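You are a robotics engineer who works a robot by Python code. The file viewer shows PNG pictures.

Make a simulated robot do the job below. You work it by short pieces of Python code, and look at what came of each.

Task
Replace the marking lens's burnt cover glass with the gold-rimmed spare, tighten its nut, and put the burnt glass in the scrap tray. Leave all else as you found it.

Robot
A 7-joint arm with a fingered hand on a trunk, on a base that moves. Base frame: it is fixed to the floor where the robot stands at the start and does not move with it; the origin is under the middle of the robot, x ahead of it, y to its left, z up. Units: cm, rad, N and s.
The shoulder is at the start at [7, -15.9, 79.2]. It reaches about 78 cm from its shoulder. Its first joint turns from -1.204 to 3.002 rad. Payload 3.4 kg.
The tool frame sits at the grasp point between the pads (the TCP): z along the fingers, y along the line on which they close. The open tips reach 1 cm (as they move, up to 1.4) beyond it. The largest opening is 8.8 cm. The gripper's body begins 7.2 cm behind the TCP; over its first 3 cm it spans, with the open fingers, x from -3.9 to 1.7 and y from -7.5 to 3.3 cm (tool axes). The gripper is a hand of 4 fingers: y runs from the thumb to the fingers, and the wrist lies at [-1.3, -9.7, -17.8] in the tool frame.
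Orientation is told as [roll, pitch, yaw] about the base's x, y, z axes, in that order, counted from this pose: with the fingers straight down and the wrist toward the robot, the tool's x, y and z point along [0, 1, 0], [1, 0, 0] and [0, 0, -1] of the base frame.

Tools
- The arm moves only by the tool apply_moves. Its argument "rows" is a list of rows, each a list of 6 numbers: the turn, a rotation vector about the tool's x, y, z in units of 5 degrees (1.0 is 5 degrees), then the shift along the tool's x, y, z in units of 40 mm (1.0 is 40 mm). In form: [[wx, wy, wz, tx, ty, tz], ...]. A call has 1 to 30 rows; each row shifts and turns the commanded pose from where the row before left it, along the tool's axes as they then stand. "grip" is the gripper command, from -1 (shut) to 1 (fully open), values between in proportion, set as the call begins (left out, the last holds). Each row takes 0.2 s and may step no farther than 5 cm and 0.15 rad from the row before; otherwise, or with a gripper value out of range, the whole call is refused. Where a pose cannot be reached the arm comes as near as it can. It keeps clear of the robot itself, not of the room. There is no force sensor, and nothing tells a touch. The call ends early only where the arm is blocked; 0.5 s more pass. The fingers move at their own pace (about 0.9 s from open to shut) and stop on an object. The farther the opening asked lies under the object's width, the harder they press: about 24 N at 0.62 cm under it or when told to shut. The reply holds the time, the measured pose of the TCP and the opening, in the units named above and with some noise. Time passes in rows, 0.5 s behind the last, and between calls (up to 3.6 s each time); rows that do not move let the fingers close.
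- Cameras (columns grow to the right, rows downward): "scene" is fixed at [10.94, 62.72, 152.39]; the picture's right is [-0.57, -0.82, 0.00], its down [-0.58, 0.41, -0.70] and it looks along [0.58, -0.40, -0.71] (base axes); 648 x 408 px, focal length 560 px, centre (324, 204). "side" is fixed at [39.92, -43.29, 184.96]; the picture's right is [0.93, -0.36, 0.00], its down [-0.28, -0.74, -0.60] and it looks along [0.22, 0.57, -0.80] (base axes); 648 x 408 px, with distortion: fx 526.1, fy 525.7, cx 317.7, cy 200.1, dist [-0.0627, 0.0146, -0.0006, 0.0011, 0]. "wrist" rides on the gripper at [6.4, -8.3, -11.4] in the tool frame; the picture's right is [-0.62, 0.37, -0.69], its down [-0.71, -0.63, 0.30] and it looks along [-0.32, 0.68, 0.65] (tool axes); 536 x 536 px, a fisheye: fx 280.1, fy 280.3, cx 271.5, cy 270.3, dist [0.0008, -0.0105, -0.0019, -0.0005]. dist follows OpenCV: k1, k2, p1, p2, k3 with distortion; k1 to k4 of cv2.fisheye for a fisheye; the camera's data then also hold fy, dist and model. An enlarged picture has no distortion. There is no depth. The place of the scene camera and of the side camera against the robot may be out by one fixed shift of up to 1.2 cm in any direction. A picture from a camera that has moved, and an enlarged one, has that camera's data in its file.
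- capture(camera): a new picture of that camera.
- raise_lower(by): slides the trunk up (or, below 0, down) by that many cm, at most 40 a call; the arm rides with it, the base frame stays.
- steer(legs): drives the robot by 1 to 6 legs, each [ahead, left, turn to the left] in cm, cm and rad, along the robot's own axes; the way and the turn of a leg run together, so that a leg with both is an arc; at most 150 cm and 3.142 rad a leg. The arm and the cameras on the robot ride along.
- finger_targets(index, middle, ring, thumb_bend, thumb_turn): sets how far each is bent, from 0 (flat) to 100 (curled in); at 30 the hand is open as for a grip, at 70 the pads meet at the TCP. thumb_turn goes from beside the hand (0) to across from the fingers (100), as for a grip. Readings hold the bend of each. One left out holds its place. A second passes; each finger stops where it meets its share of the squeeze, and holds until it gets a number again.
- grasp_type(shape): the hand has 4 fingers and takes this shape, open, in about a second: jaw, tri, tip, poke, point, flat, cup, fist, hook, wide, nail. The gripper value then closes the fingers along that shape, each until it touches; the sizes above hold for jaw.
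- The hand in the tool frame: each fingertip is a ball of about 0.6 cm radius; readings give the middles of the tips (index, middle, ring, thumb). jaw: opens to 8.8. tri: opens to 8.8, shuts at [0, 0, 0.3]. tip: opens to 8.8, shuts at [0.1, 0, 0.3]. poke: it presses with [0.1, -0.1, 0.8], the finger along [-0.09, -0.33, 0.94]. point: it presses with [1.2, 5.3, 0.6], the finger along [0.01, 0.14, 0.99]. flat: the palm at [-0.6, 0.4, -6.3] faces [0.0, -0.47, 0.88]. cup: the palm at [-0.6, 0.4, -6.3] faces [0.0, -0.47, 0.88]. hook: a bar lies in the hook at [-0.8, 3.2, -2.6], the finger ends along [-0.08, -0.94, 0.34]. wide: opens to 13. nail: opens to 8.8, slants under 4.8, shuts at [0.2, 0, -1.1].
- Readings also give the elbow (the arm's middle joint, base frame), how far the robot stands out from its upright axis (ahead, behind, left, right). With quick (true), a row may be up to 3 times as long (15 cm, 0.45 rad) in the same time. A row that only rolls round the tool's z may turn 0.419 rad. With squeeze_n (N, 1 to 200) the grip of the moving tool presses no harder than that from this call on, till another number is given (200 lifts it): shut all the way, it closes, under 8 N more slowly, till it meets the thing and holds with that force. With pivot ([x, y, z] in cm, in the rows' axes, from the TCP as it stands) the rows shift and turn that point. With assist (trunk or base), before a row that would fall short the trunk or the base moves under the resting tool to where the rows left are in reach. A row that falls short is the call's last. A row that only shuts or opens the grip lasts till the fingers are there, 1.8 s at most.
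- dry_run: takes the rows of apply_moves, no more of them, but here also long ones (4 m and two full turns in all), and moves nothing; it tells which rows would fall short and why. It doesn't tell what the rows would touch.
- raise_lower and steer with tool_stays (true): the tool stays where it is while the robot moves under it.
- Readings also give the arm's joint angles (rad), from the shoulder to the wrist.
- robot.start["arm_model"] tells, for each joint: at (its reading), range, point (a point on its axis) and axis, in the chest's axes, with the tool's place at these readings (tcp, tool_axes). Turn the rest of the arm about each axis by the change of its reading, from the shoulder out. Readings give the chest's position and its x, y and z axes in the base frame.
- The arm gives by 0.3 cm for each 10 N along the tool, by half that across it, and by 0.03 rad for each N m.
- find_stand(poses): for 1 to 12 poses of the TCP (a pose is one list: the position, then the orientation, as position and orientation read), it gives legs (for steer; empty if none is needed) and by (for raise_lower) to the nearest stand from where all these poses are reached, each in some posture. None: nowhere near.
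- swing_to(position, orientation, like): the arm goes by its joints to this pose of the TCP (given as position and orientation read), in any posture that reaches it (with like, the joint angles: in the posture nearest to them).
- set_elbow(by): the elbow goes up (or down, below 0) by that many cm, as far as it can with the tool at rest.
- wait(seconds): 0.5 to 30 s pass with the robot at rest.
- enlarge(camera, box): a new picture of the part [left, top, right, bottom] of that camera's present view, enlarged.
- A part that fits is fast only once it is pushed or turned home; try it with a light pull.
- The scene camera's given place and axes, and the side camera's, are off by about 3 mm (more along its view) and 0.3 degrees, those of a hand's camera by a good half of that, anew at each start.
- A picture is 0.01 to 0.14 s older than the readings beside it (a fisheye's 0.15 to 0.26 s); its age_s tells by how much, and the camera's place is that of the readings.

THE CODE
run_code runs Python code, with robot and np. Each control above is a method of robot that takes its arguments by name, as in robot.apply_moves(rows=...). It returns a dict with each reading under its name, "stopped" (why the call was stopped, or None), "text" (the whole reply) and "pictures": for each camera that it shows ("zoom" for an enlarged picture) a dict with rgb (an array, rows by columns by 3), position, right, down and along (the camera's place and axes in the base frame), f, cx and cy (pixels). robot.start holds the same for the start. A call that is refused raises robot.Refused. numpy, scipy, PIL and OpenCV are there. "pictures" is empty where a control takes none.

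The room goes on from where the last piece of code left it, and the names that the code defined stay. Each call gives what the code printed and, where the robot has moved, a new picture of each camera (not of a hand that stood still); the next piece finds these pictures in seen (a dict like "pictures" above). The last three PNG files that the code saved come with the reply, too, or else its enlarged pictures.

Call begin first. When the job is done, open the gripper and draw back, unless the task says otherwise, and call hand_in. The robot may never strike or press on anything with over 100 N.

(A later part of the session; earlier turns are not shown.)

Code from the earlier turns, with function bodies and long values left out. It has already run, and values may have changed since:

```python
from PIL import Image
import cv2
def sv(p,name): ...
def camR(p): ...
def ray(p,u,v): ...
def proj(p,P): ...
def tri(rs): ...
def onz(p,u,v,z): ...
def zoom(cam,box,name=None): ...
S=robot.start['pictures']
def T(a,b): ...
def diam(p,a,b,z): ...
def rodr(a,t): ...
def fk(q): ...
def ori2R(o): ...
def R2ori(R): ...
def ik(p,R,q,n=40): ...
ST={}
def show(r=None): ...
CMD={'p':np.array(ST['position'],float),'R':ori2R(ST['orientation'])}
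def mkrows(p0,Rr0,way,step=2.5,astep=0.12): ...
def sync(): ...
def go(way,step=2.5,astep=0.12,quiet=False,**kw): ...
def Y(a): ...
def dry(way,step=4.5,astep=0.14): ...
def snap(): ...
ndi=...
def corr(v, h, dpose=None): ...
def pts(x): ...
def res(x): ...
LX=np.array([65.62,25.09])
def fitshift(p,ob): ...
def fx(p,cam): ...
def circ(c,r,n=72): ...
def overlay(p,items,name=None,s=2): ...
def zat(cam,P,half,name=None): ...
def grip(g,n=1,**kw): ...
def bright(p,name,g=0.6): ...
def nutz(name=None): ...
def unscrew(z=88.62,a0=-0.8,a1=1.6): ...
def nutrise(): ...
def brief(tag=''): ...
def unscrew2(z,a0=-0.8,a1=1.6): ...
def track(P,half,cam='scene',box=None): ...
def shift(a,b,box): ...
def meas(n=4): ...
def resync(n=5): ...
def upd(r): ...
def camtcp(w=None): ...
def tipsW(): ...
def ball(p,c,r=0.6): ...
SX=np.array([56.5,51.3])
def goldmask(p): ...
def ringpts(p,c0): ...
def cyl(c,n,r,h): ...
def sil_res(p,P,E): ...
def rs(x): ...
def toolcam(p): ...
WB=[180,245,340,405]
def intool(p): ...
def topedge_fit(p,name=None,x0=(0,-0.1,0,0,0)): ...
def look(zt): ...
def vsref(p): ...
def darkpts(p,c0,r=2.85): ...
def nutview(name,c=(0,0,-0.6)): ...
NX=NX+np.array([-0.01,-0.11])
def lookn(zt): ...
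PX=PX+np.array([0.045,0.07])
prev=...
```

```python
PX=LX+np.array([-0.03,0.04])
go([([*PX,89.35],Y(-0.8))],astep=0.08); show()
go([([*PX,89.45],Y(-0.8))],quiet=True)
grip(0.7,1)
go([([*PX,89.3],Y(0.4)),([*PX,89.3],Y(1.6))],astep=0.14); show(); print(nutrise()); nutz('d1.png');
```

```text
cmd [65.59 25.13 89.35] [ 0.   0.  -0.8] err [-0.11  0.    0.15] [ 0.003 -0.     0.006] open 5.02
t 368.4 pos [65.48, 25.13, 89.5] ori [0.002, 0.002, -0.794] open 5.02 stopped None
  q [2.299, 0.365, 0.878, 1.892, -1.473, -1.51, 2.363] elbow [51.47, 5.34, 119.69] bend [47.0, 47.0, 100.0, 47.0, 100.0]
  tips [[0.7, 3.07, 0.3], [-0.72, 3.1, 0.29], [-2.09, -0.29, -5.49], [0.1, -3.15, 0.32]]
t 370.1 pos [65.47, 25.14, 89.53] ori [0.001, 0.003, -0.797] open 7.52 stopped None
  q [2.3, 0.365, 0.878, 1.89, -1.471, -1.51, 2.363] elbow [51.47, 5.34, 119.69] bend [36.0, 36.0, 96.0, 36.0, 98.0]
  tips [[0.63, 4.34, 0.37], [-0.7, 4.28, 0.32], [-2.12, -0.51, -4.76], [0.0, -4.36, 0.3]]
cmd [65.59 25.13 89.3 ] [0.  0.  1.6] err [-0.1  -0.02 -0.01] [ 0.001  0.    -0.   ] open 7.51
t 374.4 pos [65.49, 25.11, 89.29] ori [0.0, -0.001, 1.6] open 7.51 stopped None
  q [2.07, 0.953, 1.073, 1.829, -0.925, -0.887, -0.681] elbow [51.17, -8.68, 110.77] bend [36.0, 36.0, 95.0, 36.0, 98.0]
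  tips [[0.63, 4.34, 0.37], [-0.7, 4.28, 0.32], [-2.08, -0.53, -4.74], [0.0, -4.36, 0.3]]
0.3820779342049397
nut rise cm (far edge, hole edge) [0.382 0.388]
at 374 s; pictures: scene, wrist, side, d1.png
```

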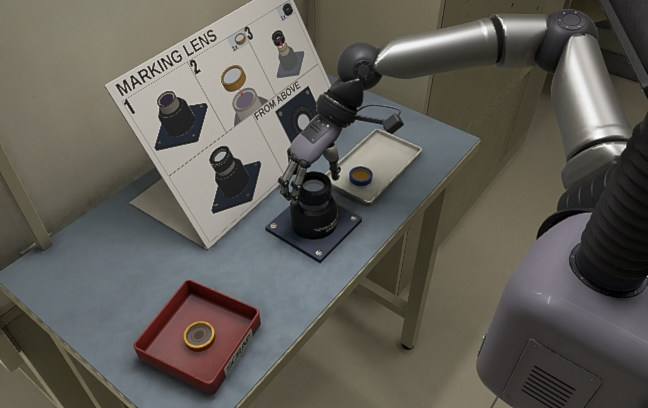

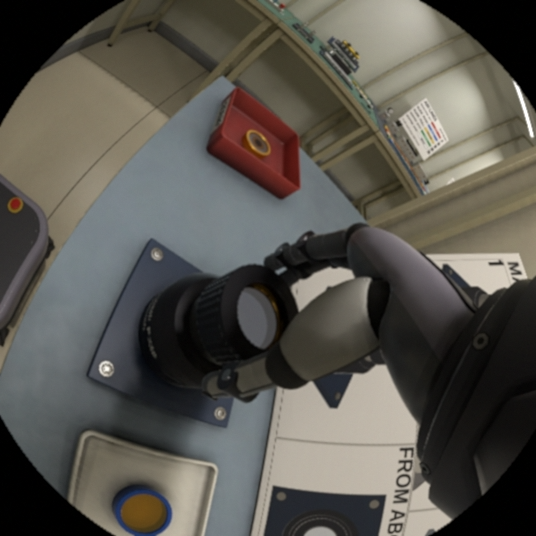

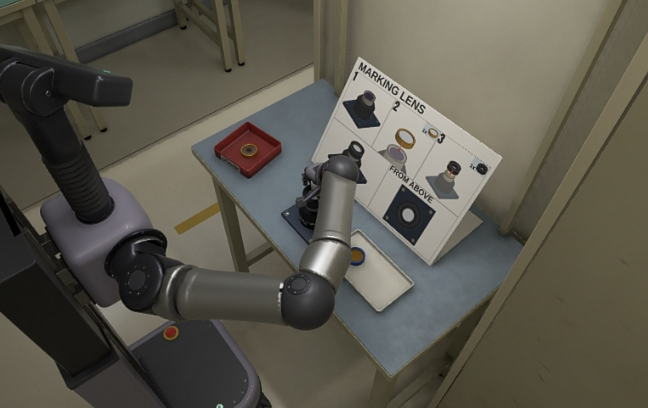

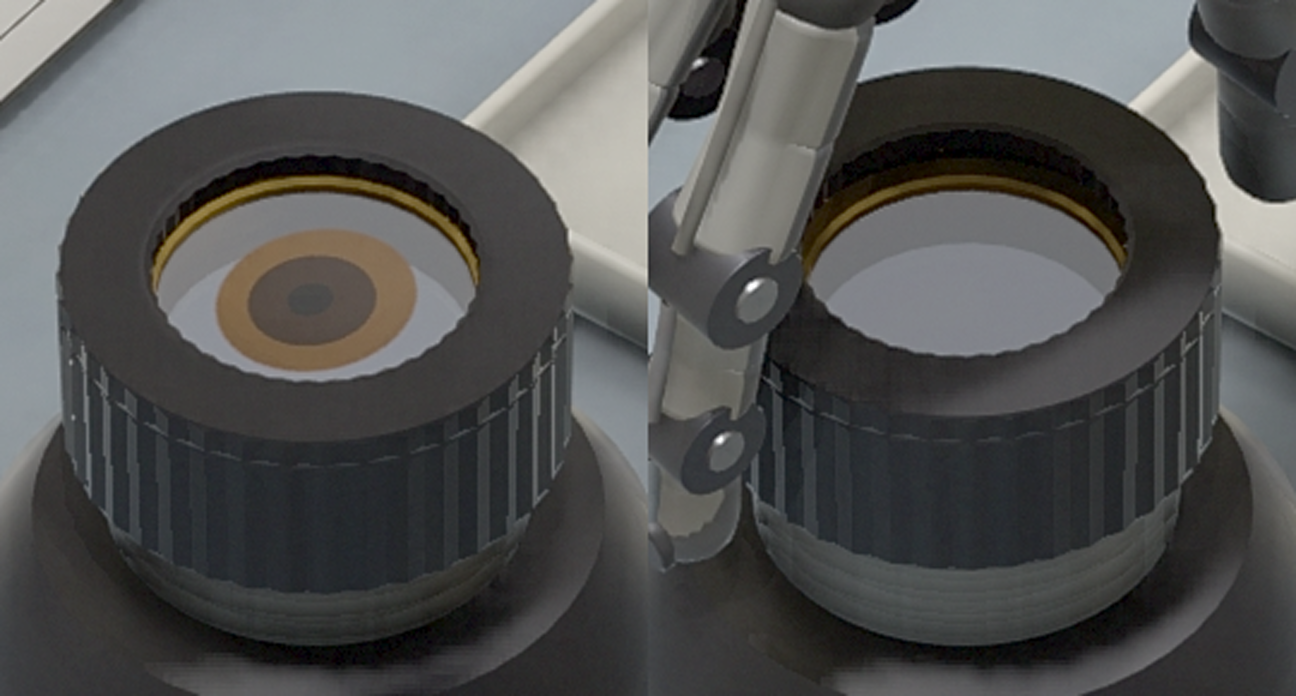

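```python
PX=LX+np.array([0.03,0.04])
def screw(h,a0=1.6,a1=-0.8,sq=14):
    z=88.95+h
    go([([*PX,z],Y(a0))],quiet=True)
    upd(robot.apply_moves(rows=[[0]*6]*2,grip=0.3,squeeze_n=sq)); upd(robot.apply_moves(rows=[[0]*6]*3,grip=-1,squeeze_n=sq)); brief('grip')
    r=go([([*PX,z-.04],Y(a1))],astep=0.1,quiet=True); brief('turned')
    upd(robot.apply_moves(rows=[[0]*6],grip=0.7))
    go([([*PX,z],Y((a0+a1)/2)),([*PX,z],Y(a0))],astep=0.14,quiet=True); h1=nutrise(); print('   rise %.3f'%h1,'free err',np.array(ST['position'])-CMD['p'],ST['joint angles']); return h1
h=0.382
for k in range(4):
    h1=screw(h)
    ok=abs(h-h1-0.038)<0.012; h=h1
    if not ok: break
nutz('d1.png');
```

```text
grip err [ 0.04  -0.14  -0.012] yawerr 0.000 open 4.94 [46.0, 47.0, 99.0, 48.0, 100.0] [[0.67, 3.17, 0.33], [-0.8, 3.2, 0.24], [-0.04, -3.12, 0.28]]
turned err [-0.2    0.09  -0.002] yawerr 0.006 open 4.63 [48.0, 48.0, 100.0, 54.0, 100.0] [[0.58, 3.09, 0.26], [-0.83, 3.06, 0.2], [-0.07, -3.27, 0.17]]
   rise 0.343 free err [-0.06  -0.02   0.168] [2.087, 0.949, 1.052, 1.833, -0.911, -0.871, -0.693]
grip err [-0.05  -0.09   0.057] yawerr -0.001 open 4.89 [47.0, 47.0, 99.0, 49.0, 99.0] [[0.71, 3.19, 0.32], [-0.67, 3.08, 0.22], [0.12, -3.22, 0.21]]
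turned err [-0.05  -0.04   0.107] yawerr 0.000 open 4.77 [48.0, 48.0, 100.0, 49.0, 100.0] [[0.73, 3.1, 0.35], [-0.67, 3.08, 0.22], [-0.01, -3.16, 0.14]]
   rise 0.304 free err [0.02  0.01  0.127] [2.11, 0.941, 1.023, 1.831, -0.89, -0.86, -0.707]
grip err [ 0.1   -0.03  -0.034] yawerr 0.002 open 4.96 [47.0, 48.0, 99.0, 48.0, 100.0] [[0.69, 3.06, 0.37], [-0.79, 3.04, 0.27], [0.11, -3.19, 0.34]]
turned err [-0.17  -0.09  -0.044] yawerr 0.000 open 4.85 [48.0, 48.0, 100.0, 48.0, 100.0] [[0.69, 3.06, 0.37], [-0.86, 3.09, 0.32], [-0.06, -3.2, 0.16]]
   rise 0.264 free err [-0.08   0.01   0.126] [2.122, 0.934, 1.007, 1.827, -0.876, -0.86, -0.707]
grip err [-0.18  -0.05   0.006] yawerr -0.001 open 4.87 [47.0, 47.0, 99.0, 49.0, 99.0] [[0.74, 3.25, 0.3], [-0.85, 3.07, 0.28], [-0.05, -3.19, 0.18]]
turned err [0.15  0.08  0.136] yawerr 0.001 open 4.77 [48.0, 48.0, 100.0, 49.0, 100.0] [[0.72, 3.05, 0.32], [-0.76, 2.97, 0.34], [-0.13, -3.3, 0.16]]
   rise 0.226 free err [-0.08  -0.05  -0.024] [2.131, 0.932, 0.991, 1.831, -0.871, -0.848, -0.714]
nut rise cm (far edge, hole edge) [0.226 0.231]
at 432 s; pictures: scene, wrist, side, d1.png
```

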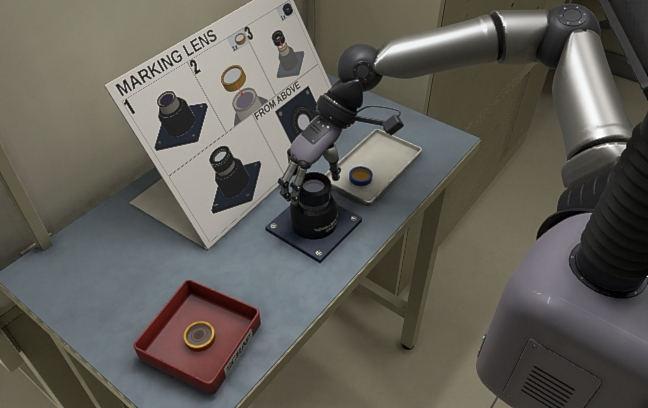

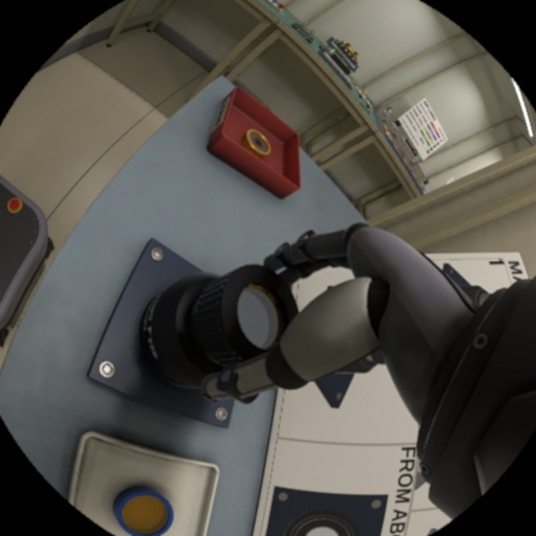

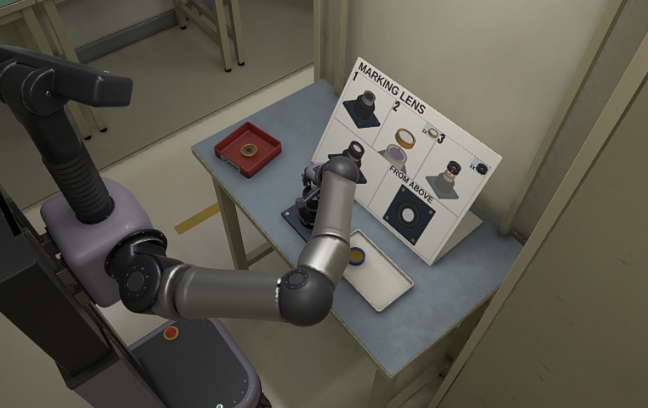

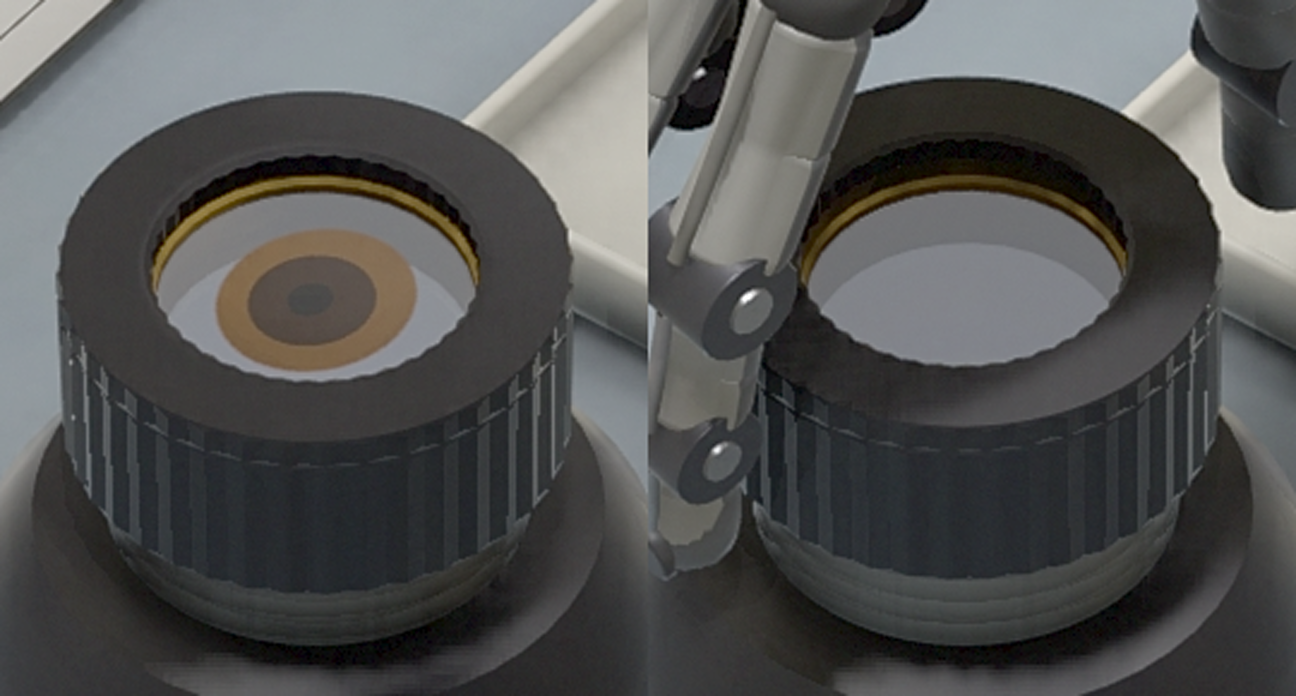

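```python
for k in range(5):
    h1=screw(h)
    ok=abs(h-h1-0.038)<0.012; h=h1
    if not ok: break
nutz('d1.png');
```

```text
grip err [-0.07  -0.02  -0.036] yawerr -0.004 open 4.97 [47.0, 47.0, 100.0, 48.0, 99.0] [[0.69, 3.2, 0.25], [-0.78, 3.15, 0.31], [0.02, -3.19, 0.26]]
turned err [-0.1   -0.04   0.044] yawerr -0.001 open 4.94 [47.0, 48.0, 100.0, 48.0, 100.0] [[0.77, 3.11, 0.32], [-0.77, 3.05, 0.32], [-0.12, -3.33, 0.26]]
   rise 0.188 free err [ 0.05  -0.12   0.004] [2.147, 0.925, 0.969, 1.831, -0.855, -0.84, -0.726]
grip err [ 0.02  -0.05  -0.018] yawerr 0.000 open 4.98 [47.0, 47.0, 100.0, 48.0, 100.0] [[0.76, 3.15, 0.32], [-0.78, 3.08, 0.27], [-0.04, -3.19, 0.35]]
turned err [0.    0.01  0.102] yawerr -0.002 open 4.88 [48.0, 48.0, 100.0, 48.0, 100.0] [[0.75, 3.0, 0.36], [-0.67, 3.0, 0.33], [-0.14, -3.31, 0.18]]
   rise 0.149 free err [-0.01  -0.05   0.092] [2.154, 0.923, 0.955, 1.831, -0.846, -0.829, -0.735]
grip err [-0.01  -0.03   0.071] yawerr -0.003 open 4.95 [46.0, 47.0, 100.0, 49.0, 100.0] [[0.8, 3.19, 0.36], [-0.7, 3.17, 0.27], [-0.04, -3.18, 0.27]]
turned err [-0.04  -0.08  -0.089] yawerr 0.002 open 4.93 [47.0, 47.0, 100.0, 48.0, 100.0] [[0.75, 3.08, 0.37], [-0.65, 3.09, 0.34], [-0.02, -3.18, 0.35]]
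   rise 0.112 free err [0.05  0.12  0.051] [2.161, 0.913, 0.942, 1.827, -0.833, -0.829, -0.742]
grip err [-0.02   0.05  -0.042] yawerr 0.002 open 4.98 [47.0, 48.0, 100.0, 47.0, 100.0] [[0.64, 3.2, 0.31], [-0.77, 3.06, 0.3], [-0.06, -3.19, 0.33]]
turned err [-0.16  -0.15  -0.012] yawerr 0.003 open 4.79 [48.0, 48.0, 100.0, 49.0, 100.0] [[0.69, 3.03, 0.35], [-0.77, 3.06, 0.3], [-0.05, -3.23, 0.21]]
   rise 0.074 free err [-0.07   0.12  -0.112] [2.173, 0.908, 0.929, 1.829, -0.829, -0.822, -0.74]
grip err [-0.06   0.03  -0.034] yawerr -0.001 open 4.99 [47.0, 48.0, 100.0, 48.0, 99.0] [[0.8, 3.1, 0.28], [-0.71, 3.08, 0.29], [0.06, -3.17, 0.27]]
turned err [-0.05  -0.03  -0.004] yawerr 0.002 open 4.95 [48.0, 48.0, 100.0, 47.0, 100.0] [[0.7, 3.04, 0.4], [-0.72, 2.96, 0.36], [-0.02, -3.29, 0.31]]
   rise 0.035 free err [ 0.04  -0.15  -0.144] [2.178, 0.904, 0.916, 1.829, -0.824, -0.817, -0.745]
nut rise cm (far edge, hole edge) [0.035 0.04 ]
at 504 s; pictures: scene, wrist, side, d1.png
```

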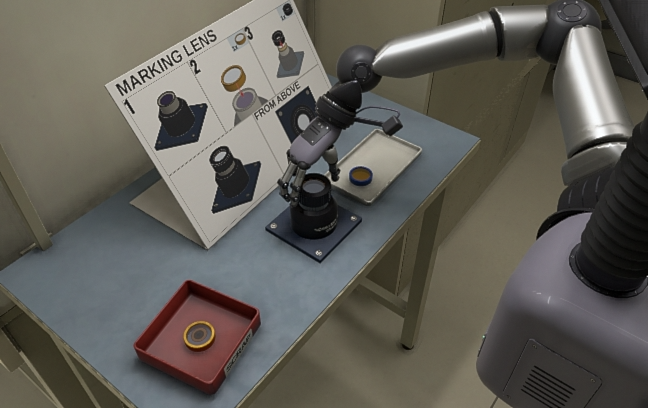

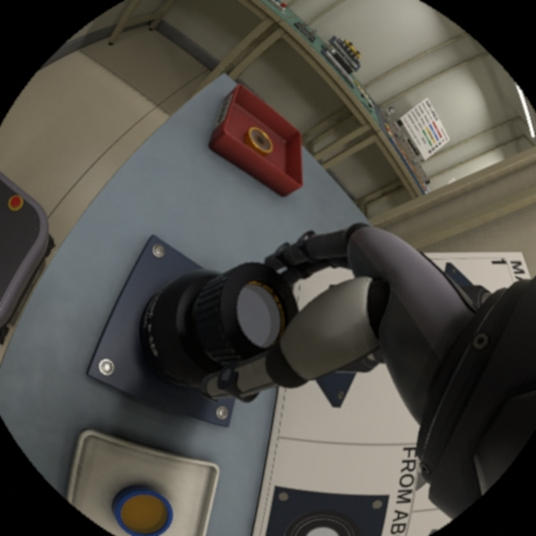

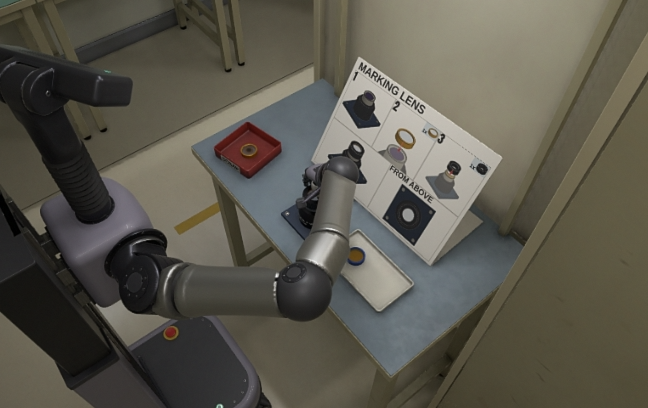

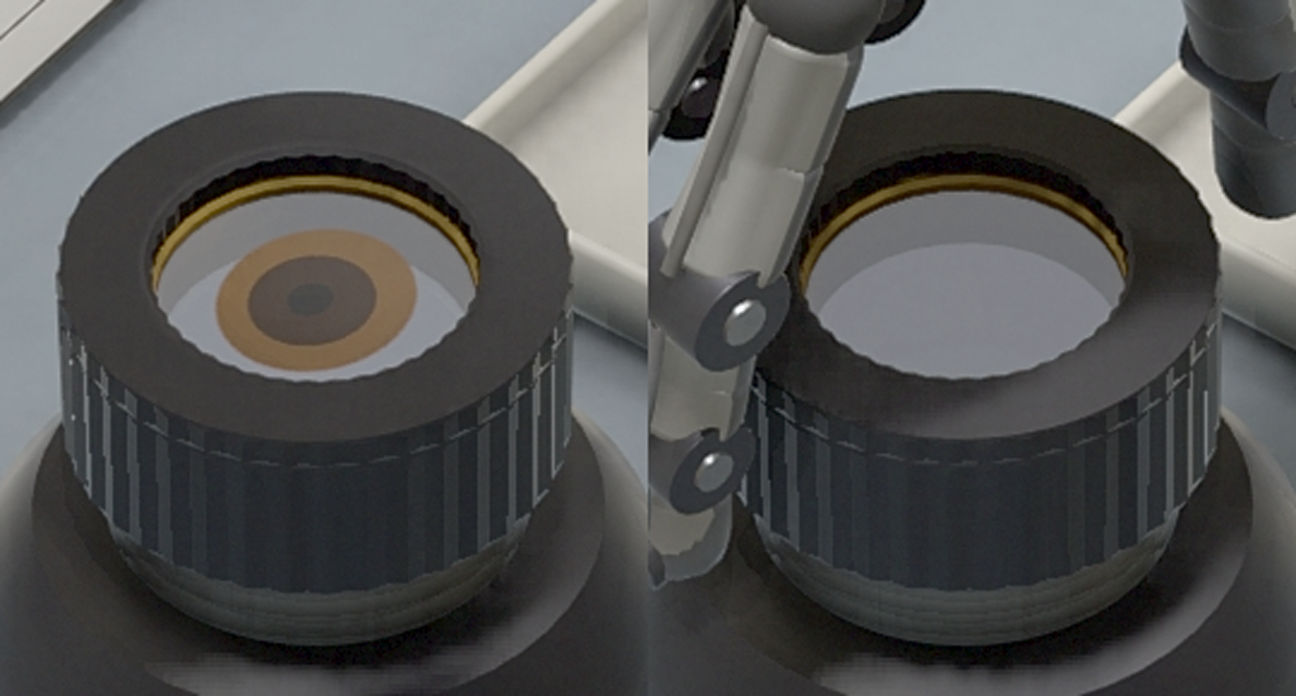

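```python
h=screw(h,a1=0.0)
z=88.9
go([([*PX,z],Y(1.6))],quiet=True)
upd(robot.apply_moves(rows=[[0]*6]*2,grip=0.3,squeeze_n=200)); upd(robot.apply_moves(rows=[[0]*6]*3,grip=-1)); brief('grip')
def unwrap(p,c,zs=(87.6,88.9),r=2.87,a=(0,2*np.pi),n=720):
    t=np.linspace(a[0],a[1],n,endpoint=False); zz=np.linspace(zs[1],zs[0],20)
    P=np.array([[c[0]+r*np.cos(x),c[1]+r*np.sin(x),z] for z in zz for x in t]); uv=proj(p,P).astype(np.float32).reshape(20,n,2)
    return cv2.remap(np.asarray(p['rgb']).astype(np.float32).mean(2),uv[...,0],uv[...,1],cv2.INTER_LINEAR)
tl=[]
for a in np.arange(1.4,0.35,-0.15):
    r=go([([*PX,z],Y(a))],astep=0.05,quiet=True); brief('%.2f'%a); print('     rise %.4f'%nutrise(),r['stopped'])
    p=zoom('wrist',WB); tl.append(((np.asarray(p['rgb'])[40:440,40:340]/255.)**0.5*255).astype(np.uint8))
Image.fromarray(np.vstack([np.hstack(tl[:4]),np.hstack(tl[4:8])])).save('d1.png')
```

```text
grip err [-0.06   0.08   0.025] yawerr -0.004 open 4.85 [47.0, 47.0, 100.0, 49.0, 100.0] [[0.72, 3.13, 0.23], [-0.82, 3.11, 0.28], [-0.02, -3.17, 0.14]]
turned err [-0.05  -0.08   0.055] yawerr -0.002 open 4.78 [48.0, 48.0, 100.0, 50.0, 100.0] [[0.72, 3.13, 0.23], [-0.83, 2.96, 0.25], [-0.15, -3.23, 0.15]]
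   rise 0.014 free err [-0.16  -0.04   0.205] [2.185, 0.909, 0.915, 1.833, -0.815, -0.817, -0.75]
grip err [-0.01  0.02 -0.01] yawerr -0.001 open 4.44 [47.0, 48.0, 99.0, 52.0, 100.0] [[0.71, 3.01, 0.34], [-0.83, 2.96, 0.26], [0.05, -3.08, 0.23]]
1.40 err [0.01 0.06 0.14] yawerr 0.002 open 4.39 [48.0, 48.0, 100.0, 52.0, 100.0] [[0.68, 3.04, 0.28], [-0.83, 2.96, 0.26], [-0.08, -3.09, 0.23]]
     rise 0.0087 None
1.25 err [0.02 0.04 0.14] yawerr 0.003 open 4.41 [48.0, 48.0, 100.0, 52.0, 100.0] [[0.68, 3.04, 0.28], [-0.83, 2.96, 0.26], [-0.08, -3.09, 0.23]]
     rise 0.0055 None
1.10 err [0.06 0.01 0.17] yawerr 0.005 open 4.33 [48.0, 48.0, 100.0, 52.0, 100.0] [[0.68, 3.04, 0.28], [-0.83, 2.96, 0.26], [-0.05, -3.25, 0.26]]
     rise 0.0033 None
0.95 err [0.16 0.03 0.  ] yawerr 0.005 open 4.3 [48.0, 48.0, 100.0, 52.0, 100.0] [[0.88, 2.93, 0.28], [-0.64, 3.05, 0.44], [-0.04, -3.07, 0.29]]
     rise 0.0022 None
0.80 err [-0.13 -0.06  0.07] yawerr 0.009 open 4.27 [48.0, 48.0, 100.0, 52.0, 100.0] [[0.88, 2.93, 0.28], [-0.64, 3.05, 0.44], [-0.25, -3.12, 0.34]]
     rise 0.0011 None
0.65 err [-0.1  -0.07  0.05] yawerr 0.013 open 4.27 [48.0, 48.0, 100.0, 52.0, 100.0] [[0.72, 3.01, 0.3], [-0.64, 3.05, 0.44], [-0.2, -3.18, 0.33]]
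     rise -0.0013 None
0.50 err [-0.09 -0.1   0.07] yawerr 0.015 open 4.27 [48.0, 48.0, 100.0, 53.0, 100.0] [[0.72, 3.01, 0.3], [-0.64, 3.05, 0.44], [-0.04, -3.2, 0.32]]
     rise -0.0019 None
Traceback (most recent call last):
  File "code62", line 14, in <module>
    Image.fromarray(np.vstack([np.hstack(tl[:4]),np.hstack(tl[4:8])])).save('d1.png')
                    ~~~~~~~~~^^^^^^^^^^^^^^^^^^^^^^^^^^^^^^^^^^^^^^^^
ValueError: all the input array dimensions except for the concatenation axis must match exactly, but along dimension 1, the array at index 0 has size 1200 and the array at index 1 has size 900
at 530 s; pictures: scene, wrist, side, 538_zoom.png, 540_zoom.png, 541_zoom.png
```

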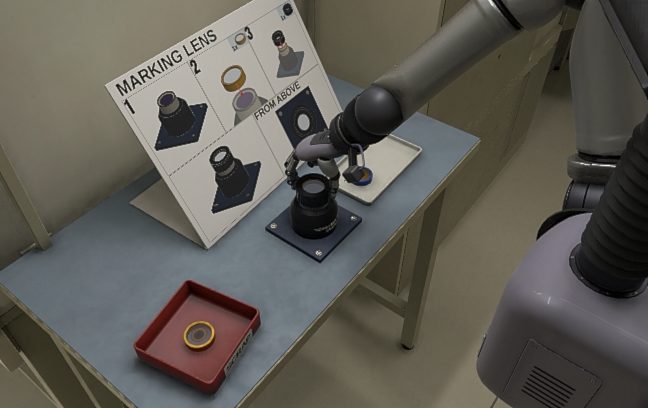

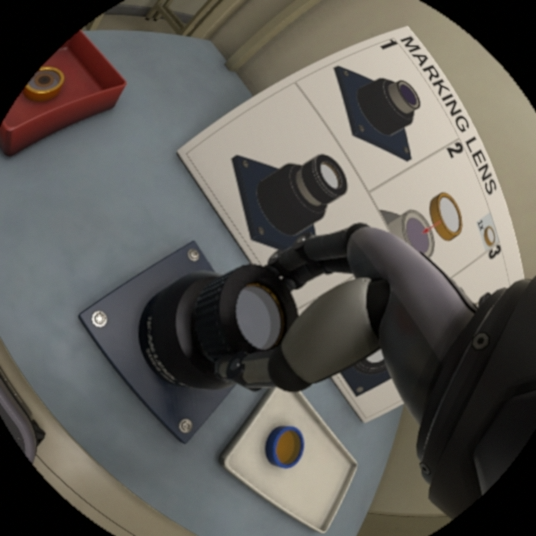

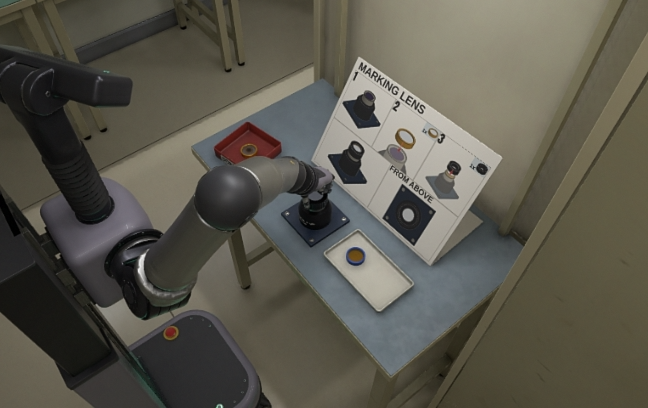

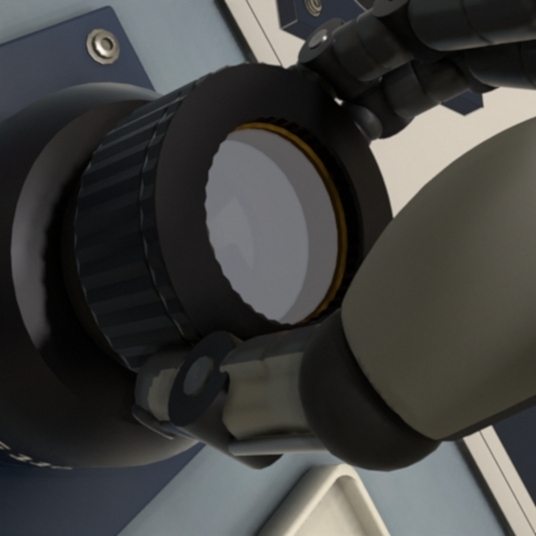

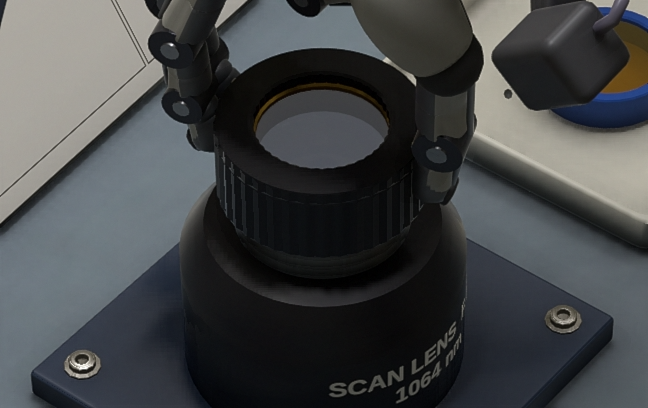

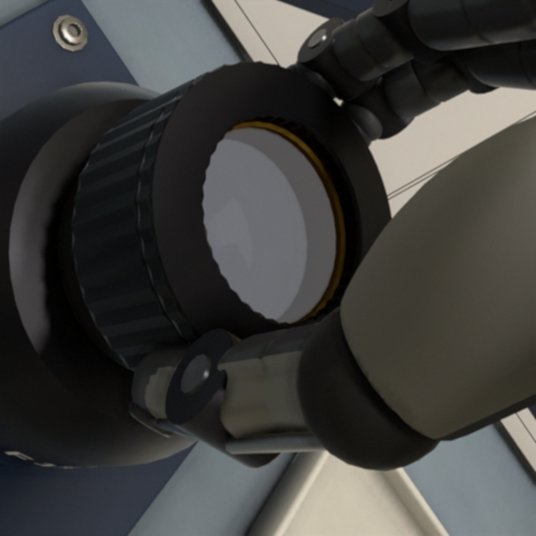

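```python
def knurl():
    p=zat('scene',[*LX,86],34); U=unwrap(p,LX,zs=(87.2,88.6),a=(np.radians(95),np.radians(185)),n=360).mean(0)
    U=U-ndi.gaussian_filter1d(U,25); U*=np.hanning(360); t=np.radians(np.linspace(95,185,360,endpoint=False)-140)
    return U,t,p
U,t,p=knurl(); amp=[abs((U*np.exp(-1j*n*t)).sum()) for n in range(24,60)]; NK=24+int(np.argmax(amp)); print(NK,np.round(amp))
def phase():
    U,t,p=knurl(); return np.angle((U*np.exp(-1j*NK*t)).sum())
ph=phase(); tot=0
for a in np.arange(0.45,0.19,-0.05):
    r=go([([*PX,z],Y(a))],astep=0.05,quiet=True); upd(robot.wait(seconds=0.5)); p2=phase(); d=np.angle(np.exp(1j*(p2-ph)))/NK; ph=p2; tot+=d
    brief('%.2f nut moved %.3f'%(a,d))
print(tot,nutrise())
```

```text
38 [ 18.  19.  17.  13.  15.  22.  29.  29.  25.  26.  45.  71.  96. 113.
 120. 117. 106.  91.  73.  55.  36.  19.  16.  24.  29.  27.  19.   9.
   2.   8.  11.  10.   6.   2.   2.   4.]
0.45 nut moved -0.000 err [0.05 0.04 0.23] yawerr 0.019 open 4.23 [48.0, 48.0, 100.0, 54.0, 100.0] [[0.73, 2.96, 0.35], [-0.64, 3.05, 0.44], [-0.17, -3.18, 0.33]]
0.40 nut moved 0.000 err [0.08 0.   0.23] yawerr 0.024 open 4.21 [48.0, 48.0, 100.0, 57.0, 100.0] [[0.73, 2.96, 0.35], [-0.64, 3.05, 0.44], [-0.13, -3.18, 0.22]]
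0.35 nut moved 0.000 err [0.07 0.02 0.23] yawerr 0.032 open 4.13 [48.0, 49.0, 100.0, 58.0, 100.0] [[0.73, 2.96, 0.35], [-0.84, 2.87, 0.34], [-0.3, -3.17, 0.18]]
0.30 nut moved -0.002 err [0.02 0.06 0.23] yawerr 0.033 open 4.18 [48.0, 48.0, 100.0, 58.0, 100.0] [[0.73, 2.96, 0.35], [-0.82, 2.98, 0.44], [-0.3, -3.17, 0.18]]
0.25 nut moved 0.003 err [0.02 0.07 0.23] yawerr 0.042 open 4.15 [48.0, 48.0, 100.0, 57.0, 100.0] [[0.79, 3.05, 0.27], [-0.82, 2.98, 0.44], [-0.5, -3.28, 0.23]]
0.20 nut moved -0.003 err [ 0.04 -0.72  0.1 ] yawerr 0.014 open 4.05 [48.0, 52.0, 100.0, 60.0, 100.0] [[0.47, 3.08, 0.25], [-0.99, 2.6, 0.31], [-0.2, -3.24, 0.28]]
-0.00248143694918112 -0.003518072881425087
at 538 s; pictures: scene, wrist, side, 559_zoom.png, 562_zoom.png, 563_zoom.png
```

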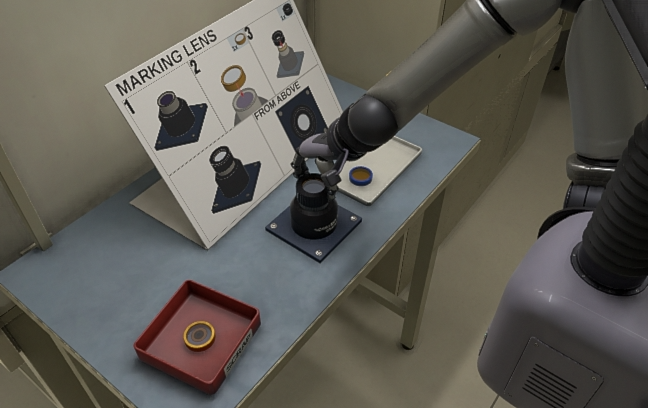

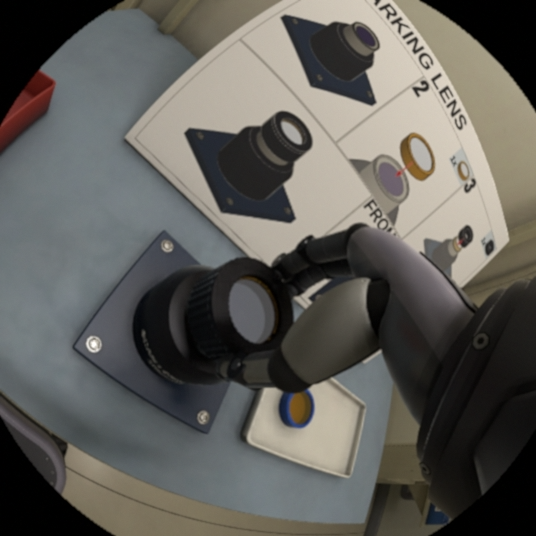

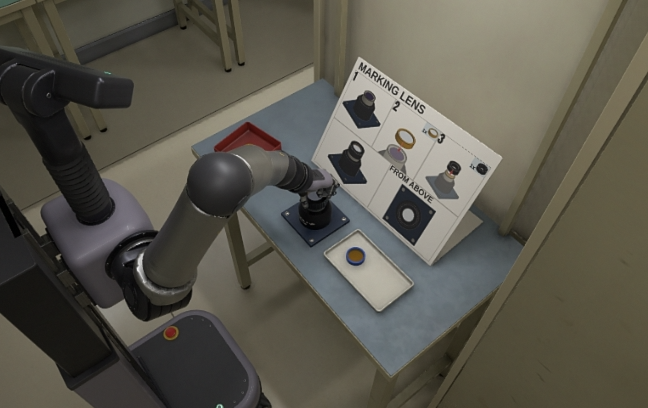

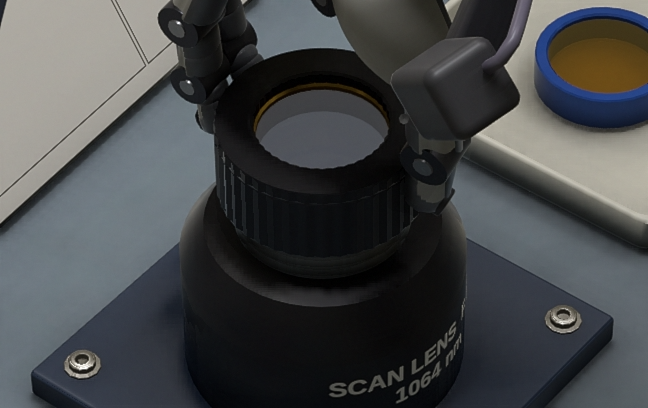

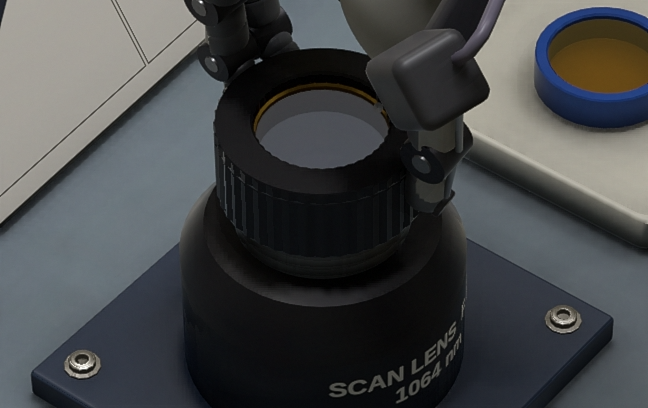

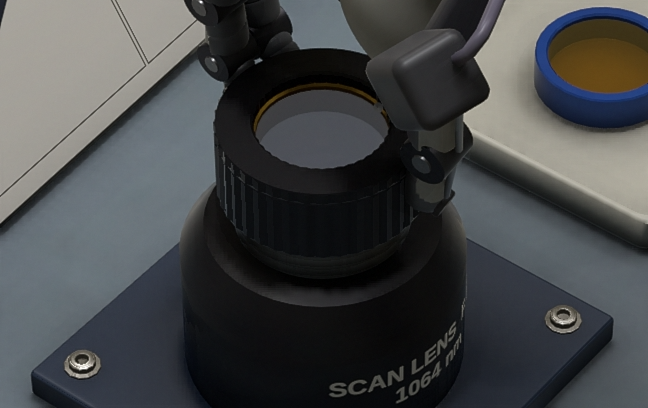

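```python
grip(1,2); print(np.array(ST['position'])-CMD['p'])
go([([*PX,92],Y(0.2))],step=0.8); go([([*PX,104],Y(0.2))])
go([([64,22,104],Y(1.2))]); upd(robot.wait(seconds=1.0))
print('rise',nutrise(),'knurl moved since',np.angle(np.exp(1j*(phase()-ph)))/NK); nutz('d1.png')
p=zat('wrist',[*LX,88],50); bright(p,'d2.png',0.7)
```

```text
t 540.4 pos [65.75, 25.09, 89.04] ori [0.0, -0.002, 0.199] open 8.16 stopped None
  q [2.726, 0.239, 0.365, 2.173, -1.67, -0.497, 1.738] elbow [43.29, 5.04, 127.24] bend [32.0, 30.0, 95.0, 34.0, 98.0]
  tips [[0.73, 4.62, 0.2], [-0.73, 5.01, 0.29], [-2.07, -0.59, -4.69], [0.02, -5.0, 0.1]]
[ 0.1  -0.04  0.14]
cmd [65.65 25.13 92.  ] [0.  0.  0.2] err [ 0.08  0.06 -0.04] [ 0.    -0.002 -0.001] open 8.08
cmd [ 65.65  25.13 104.  ] [0.  0.  0.2] err [-0.1   0.02  0.09] [ 0.    -0.002  0.001] open 8.08
cmd [ 64.  22. 104.] [0.  0.  1.2] err [0.   0.02 0.  ] [-0.001 -0.004  0.006] open 8.08
rise -0.00018973033912331137 knurl moved since -0.0026547040684286156
nut rise cm (far edge, hole edge) [-0.    -0.001]
at 548 s; pictures: scene, wrist, side, d1.png, d2.png
```

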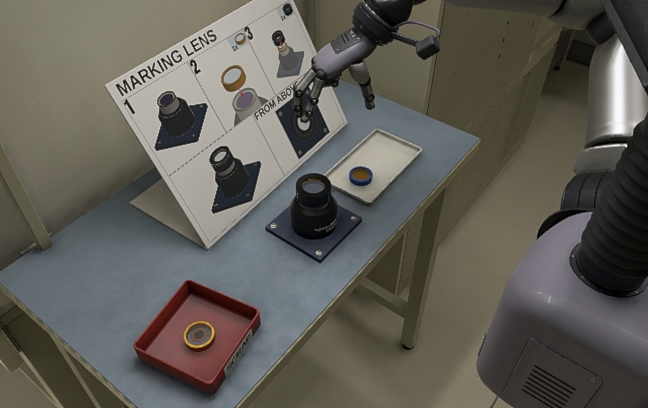

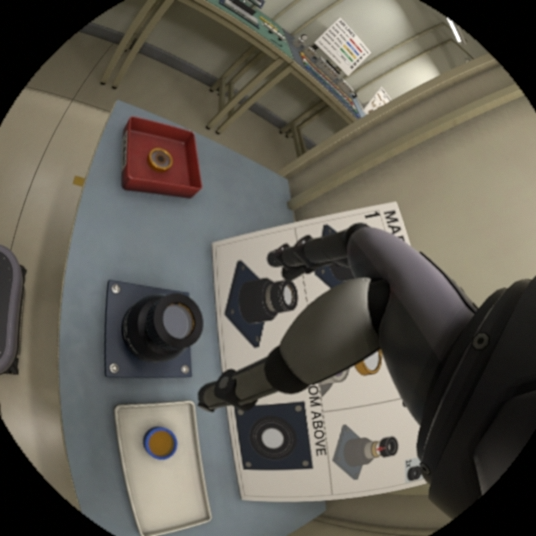

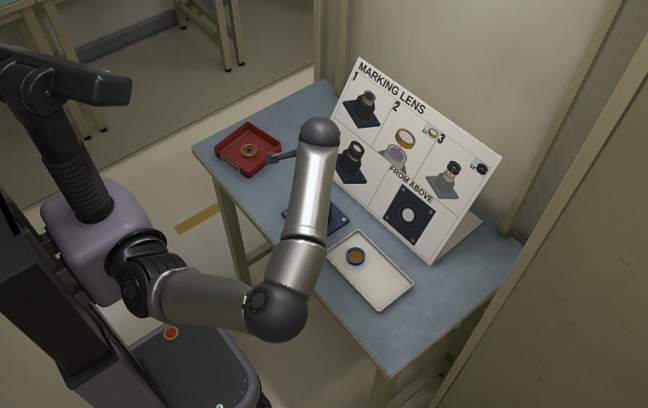

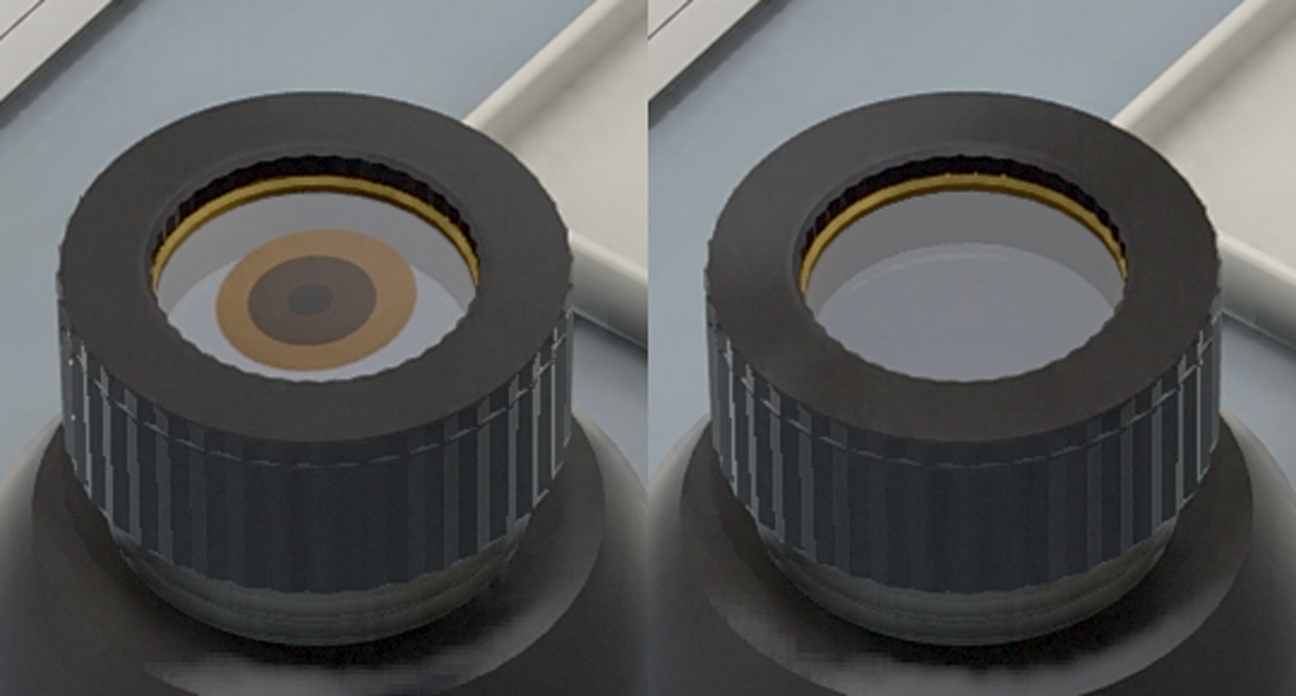

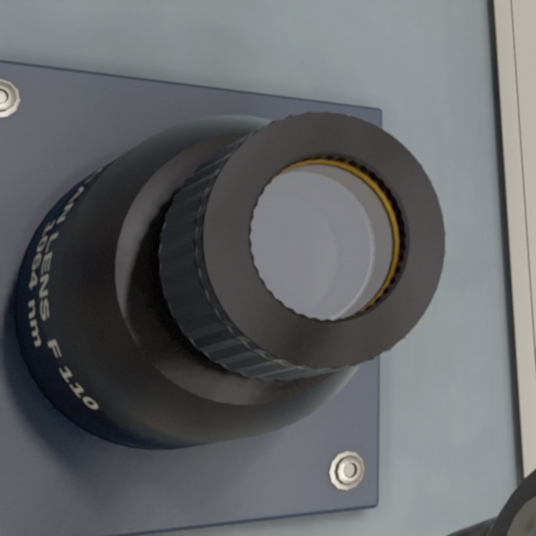

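```python
go([([60,8,115],Y(0.4))]); upd(robot.wait(seconds=1.0)); show()
now=robot.capture(camera='scene')['pictures']['scene']
a=np.asarray(S['scene']['rgb']).astype(float); b=np.asarray(now['rgb']).astype(float)
d=np.clip(np.abs(a-b*(a[:,:450].mean()/b[:,:450].mean()))*4,0,255)
Image.fromarray(np.vstack([np.hstack([a,b]),np.hstack([d,d*0])]).astype(np.uint8)).save('d1.png')
zat('scene',[*SX,81],55,'d2.png');
```

```text
cmd [ 60.   8. 115.] [0.  0.  0.4] err [-0.08  0.13  0.11] [ 0.004 -0.001 -0.001] open 8.08
t 553.6 pos [59.93, 8.08, 115.13] ori [0.003, 0.001, 0.402] open 8.08 stopped None
  q [2.723, 1.248, 1.356, 1.918, -1.279, -1.728, 0.604] elbow [41.37, -16.36, 113.32] bend [31.0, 30.0, 95.0, 36.0, 98.0]
  tips [[0.67, 4.78, 0.35], [-0.73, 5.01, 0.29], [-2.07, -0.59, -4.69], [0.02, -5.0, 0.1]]
at 556 s; pictures: scene, wrist, side, d1.png, d2.png
```

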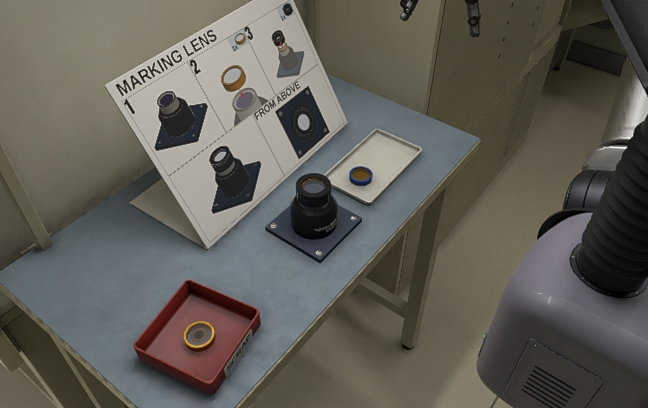

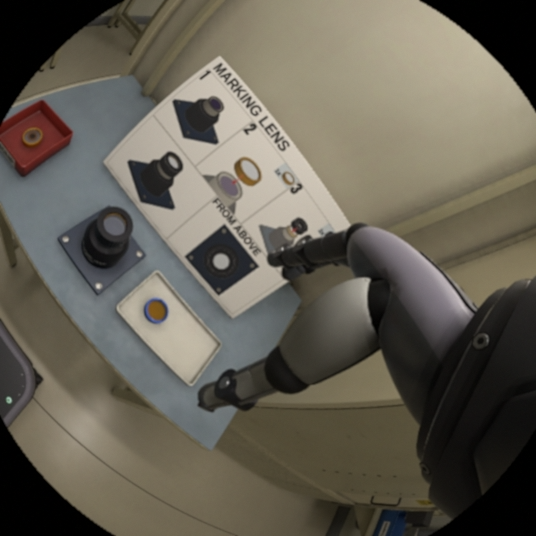

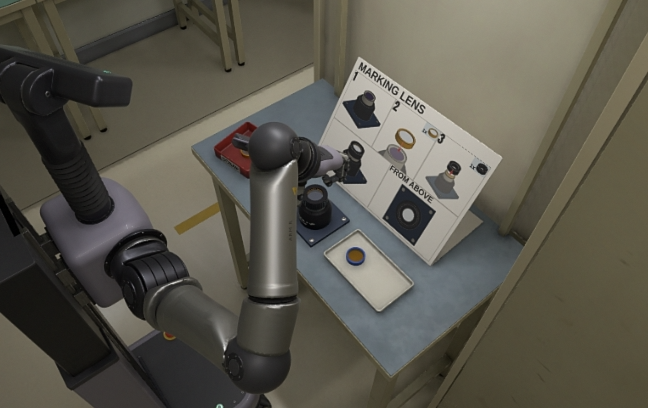

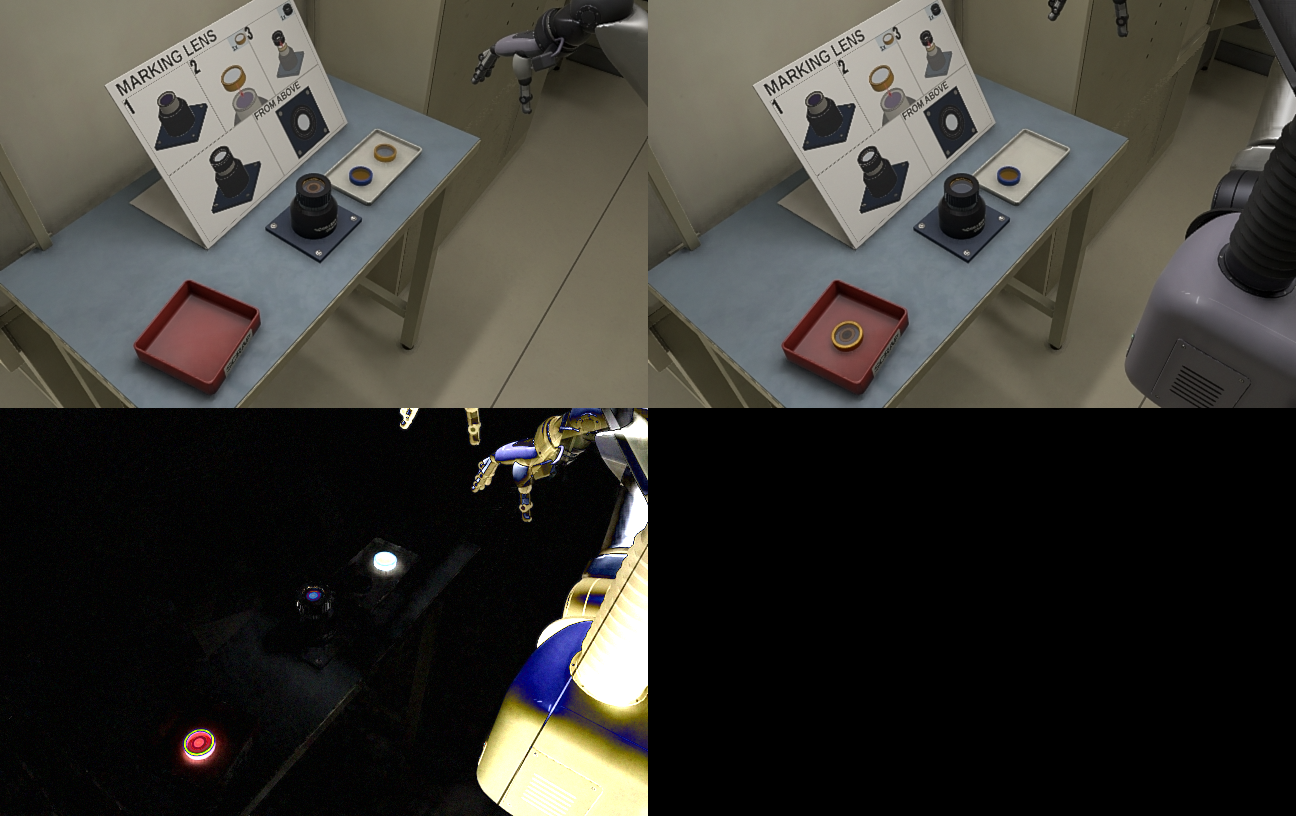

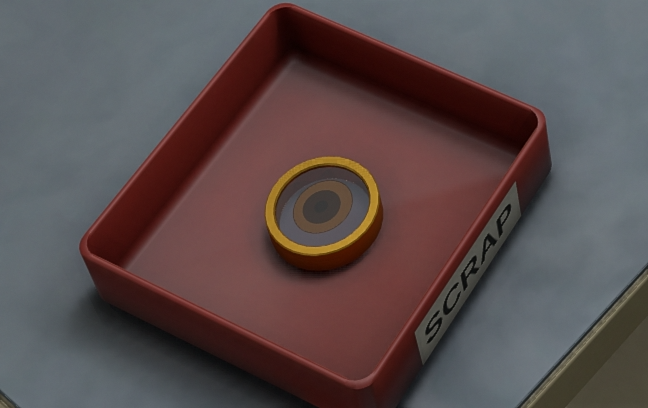

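Request:
hand_in()

```text
Handed in.
```

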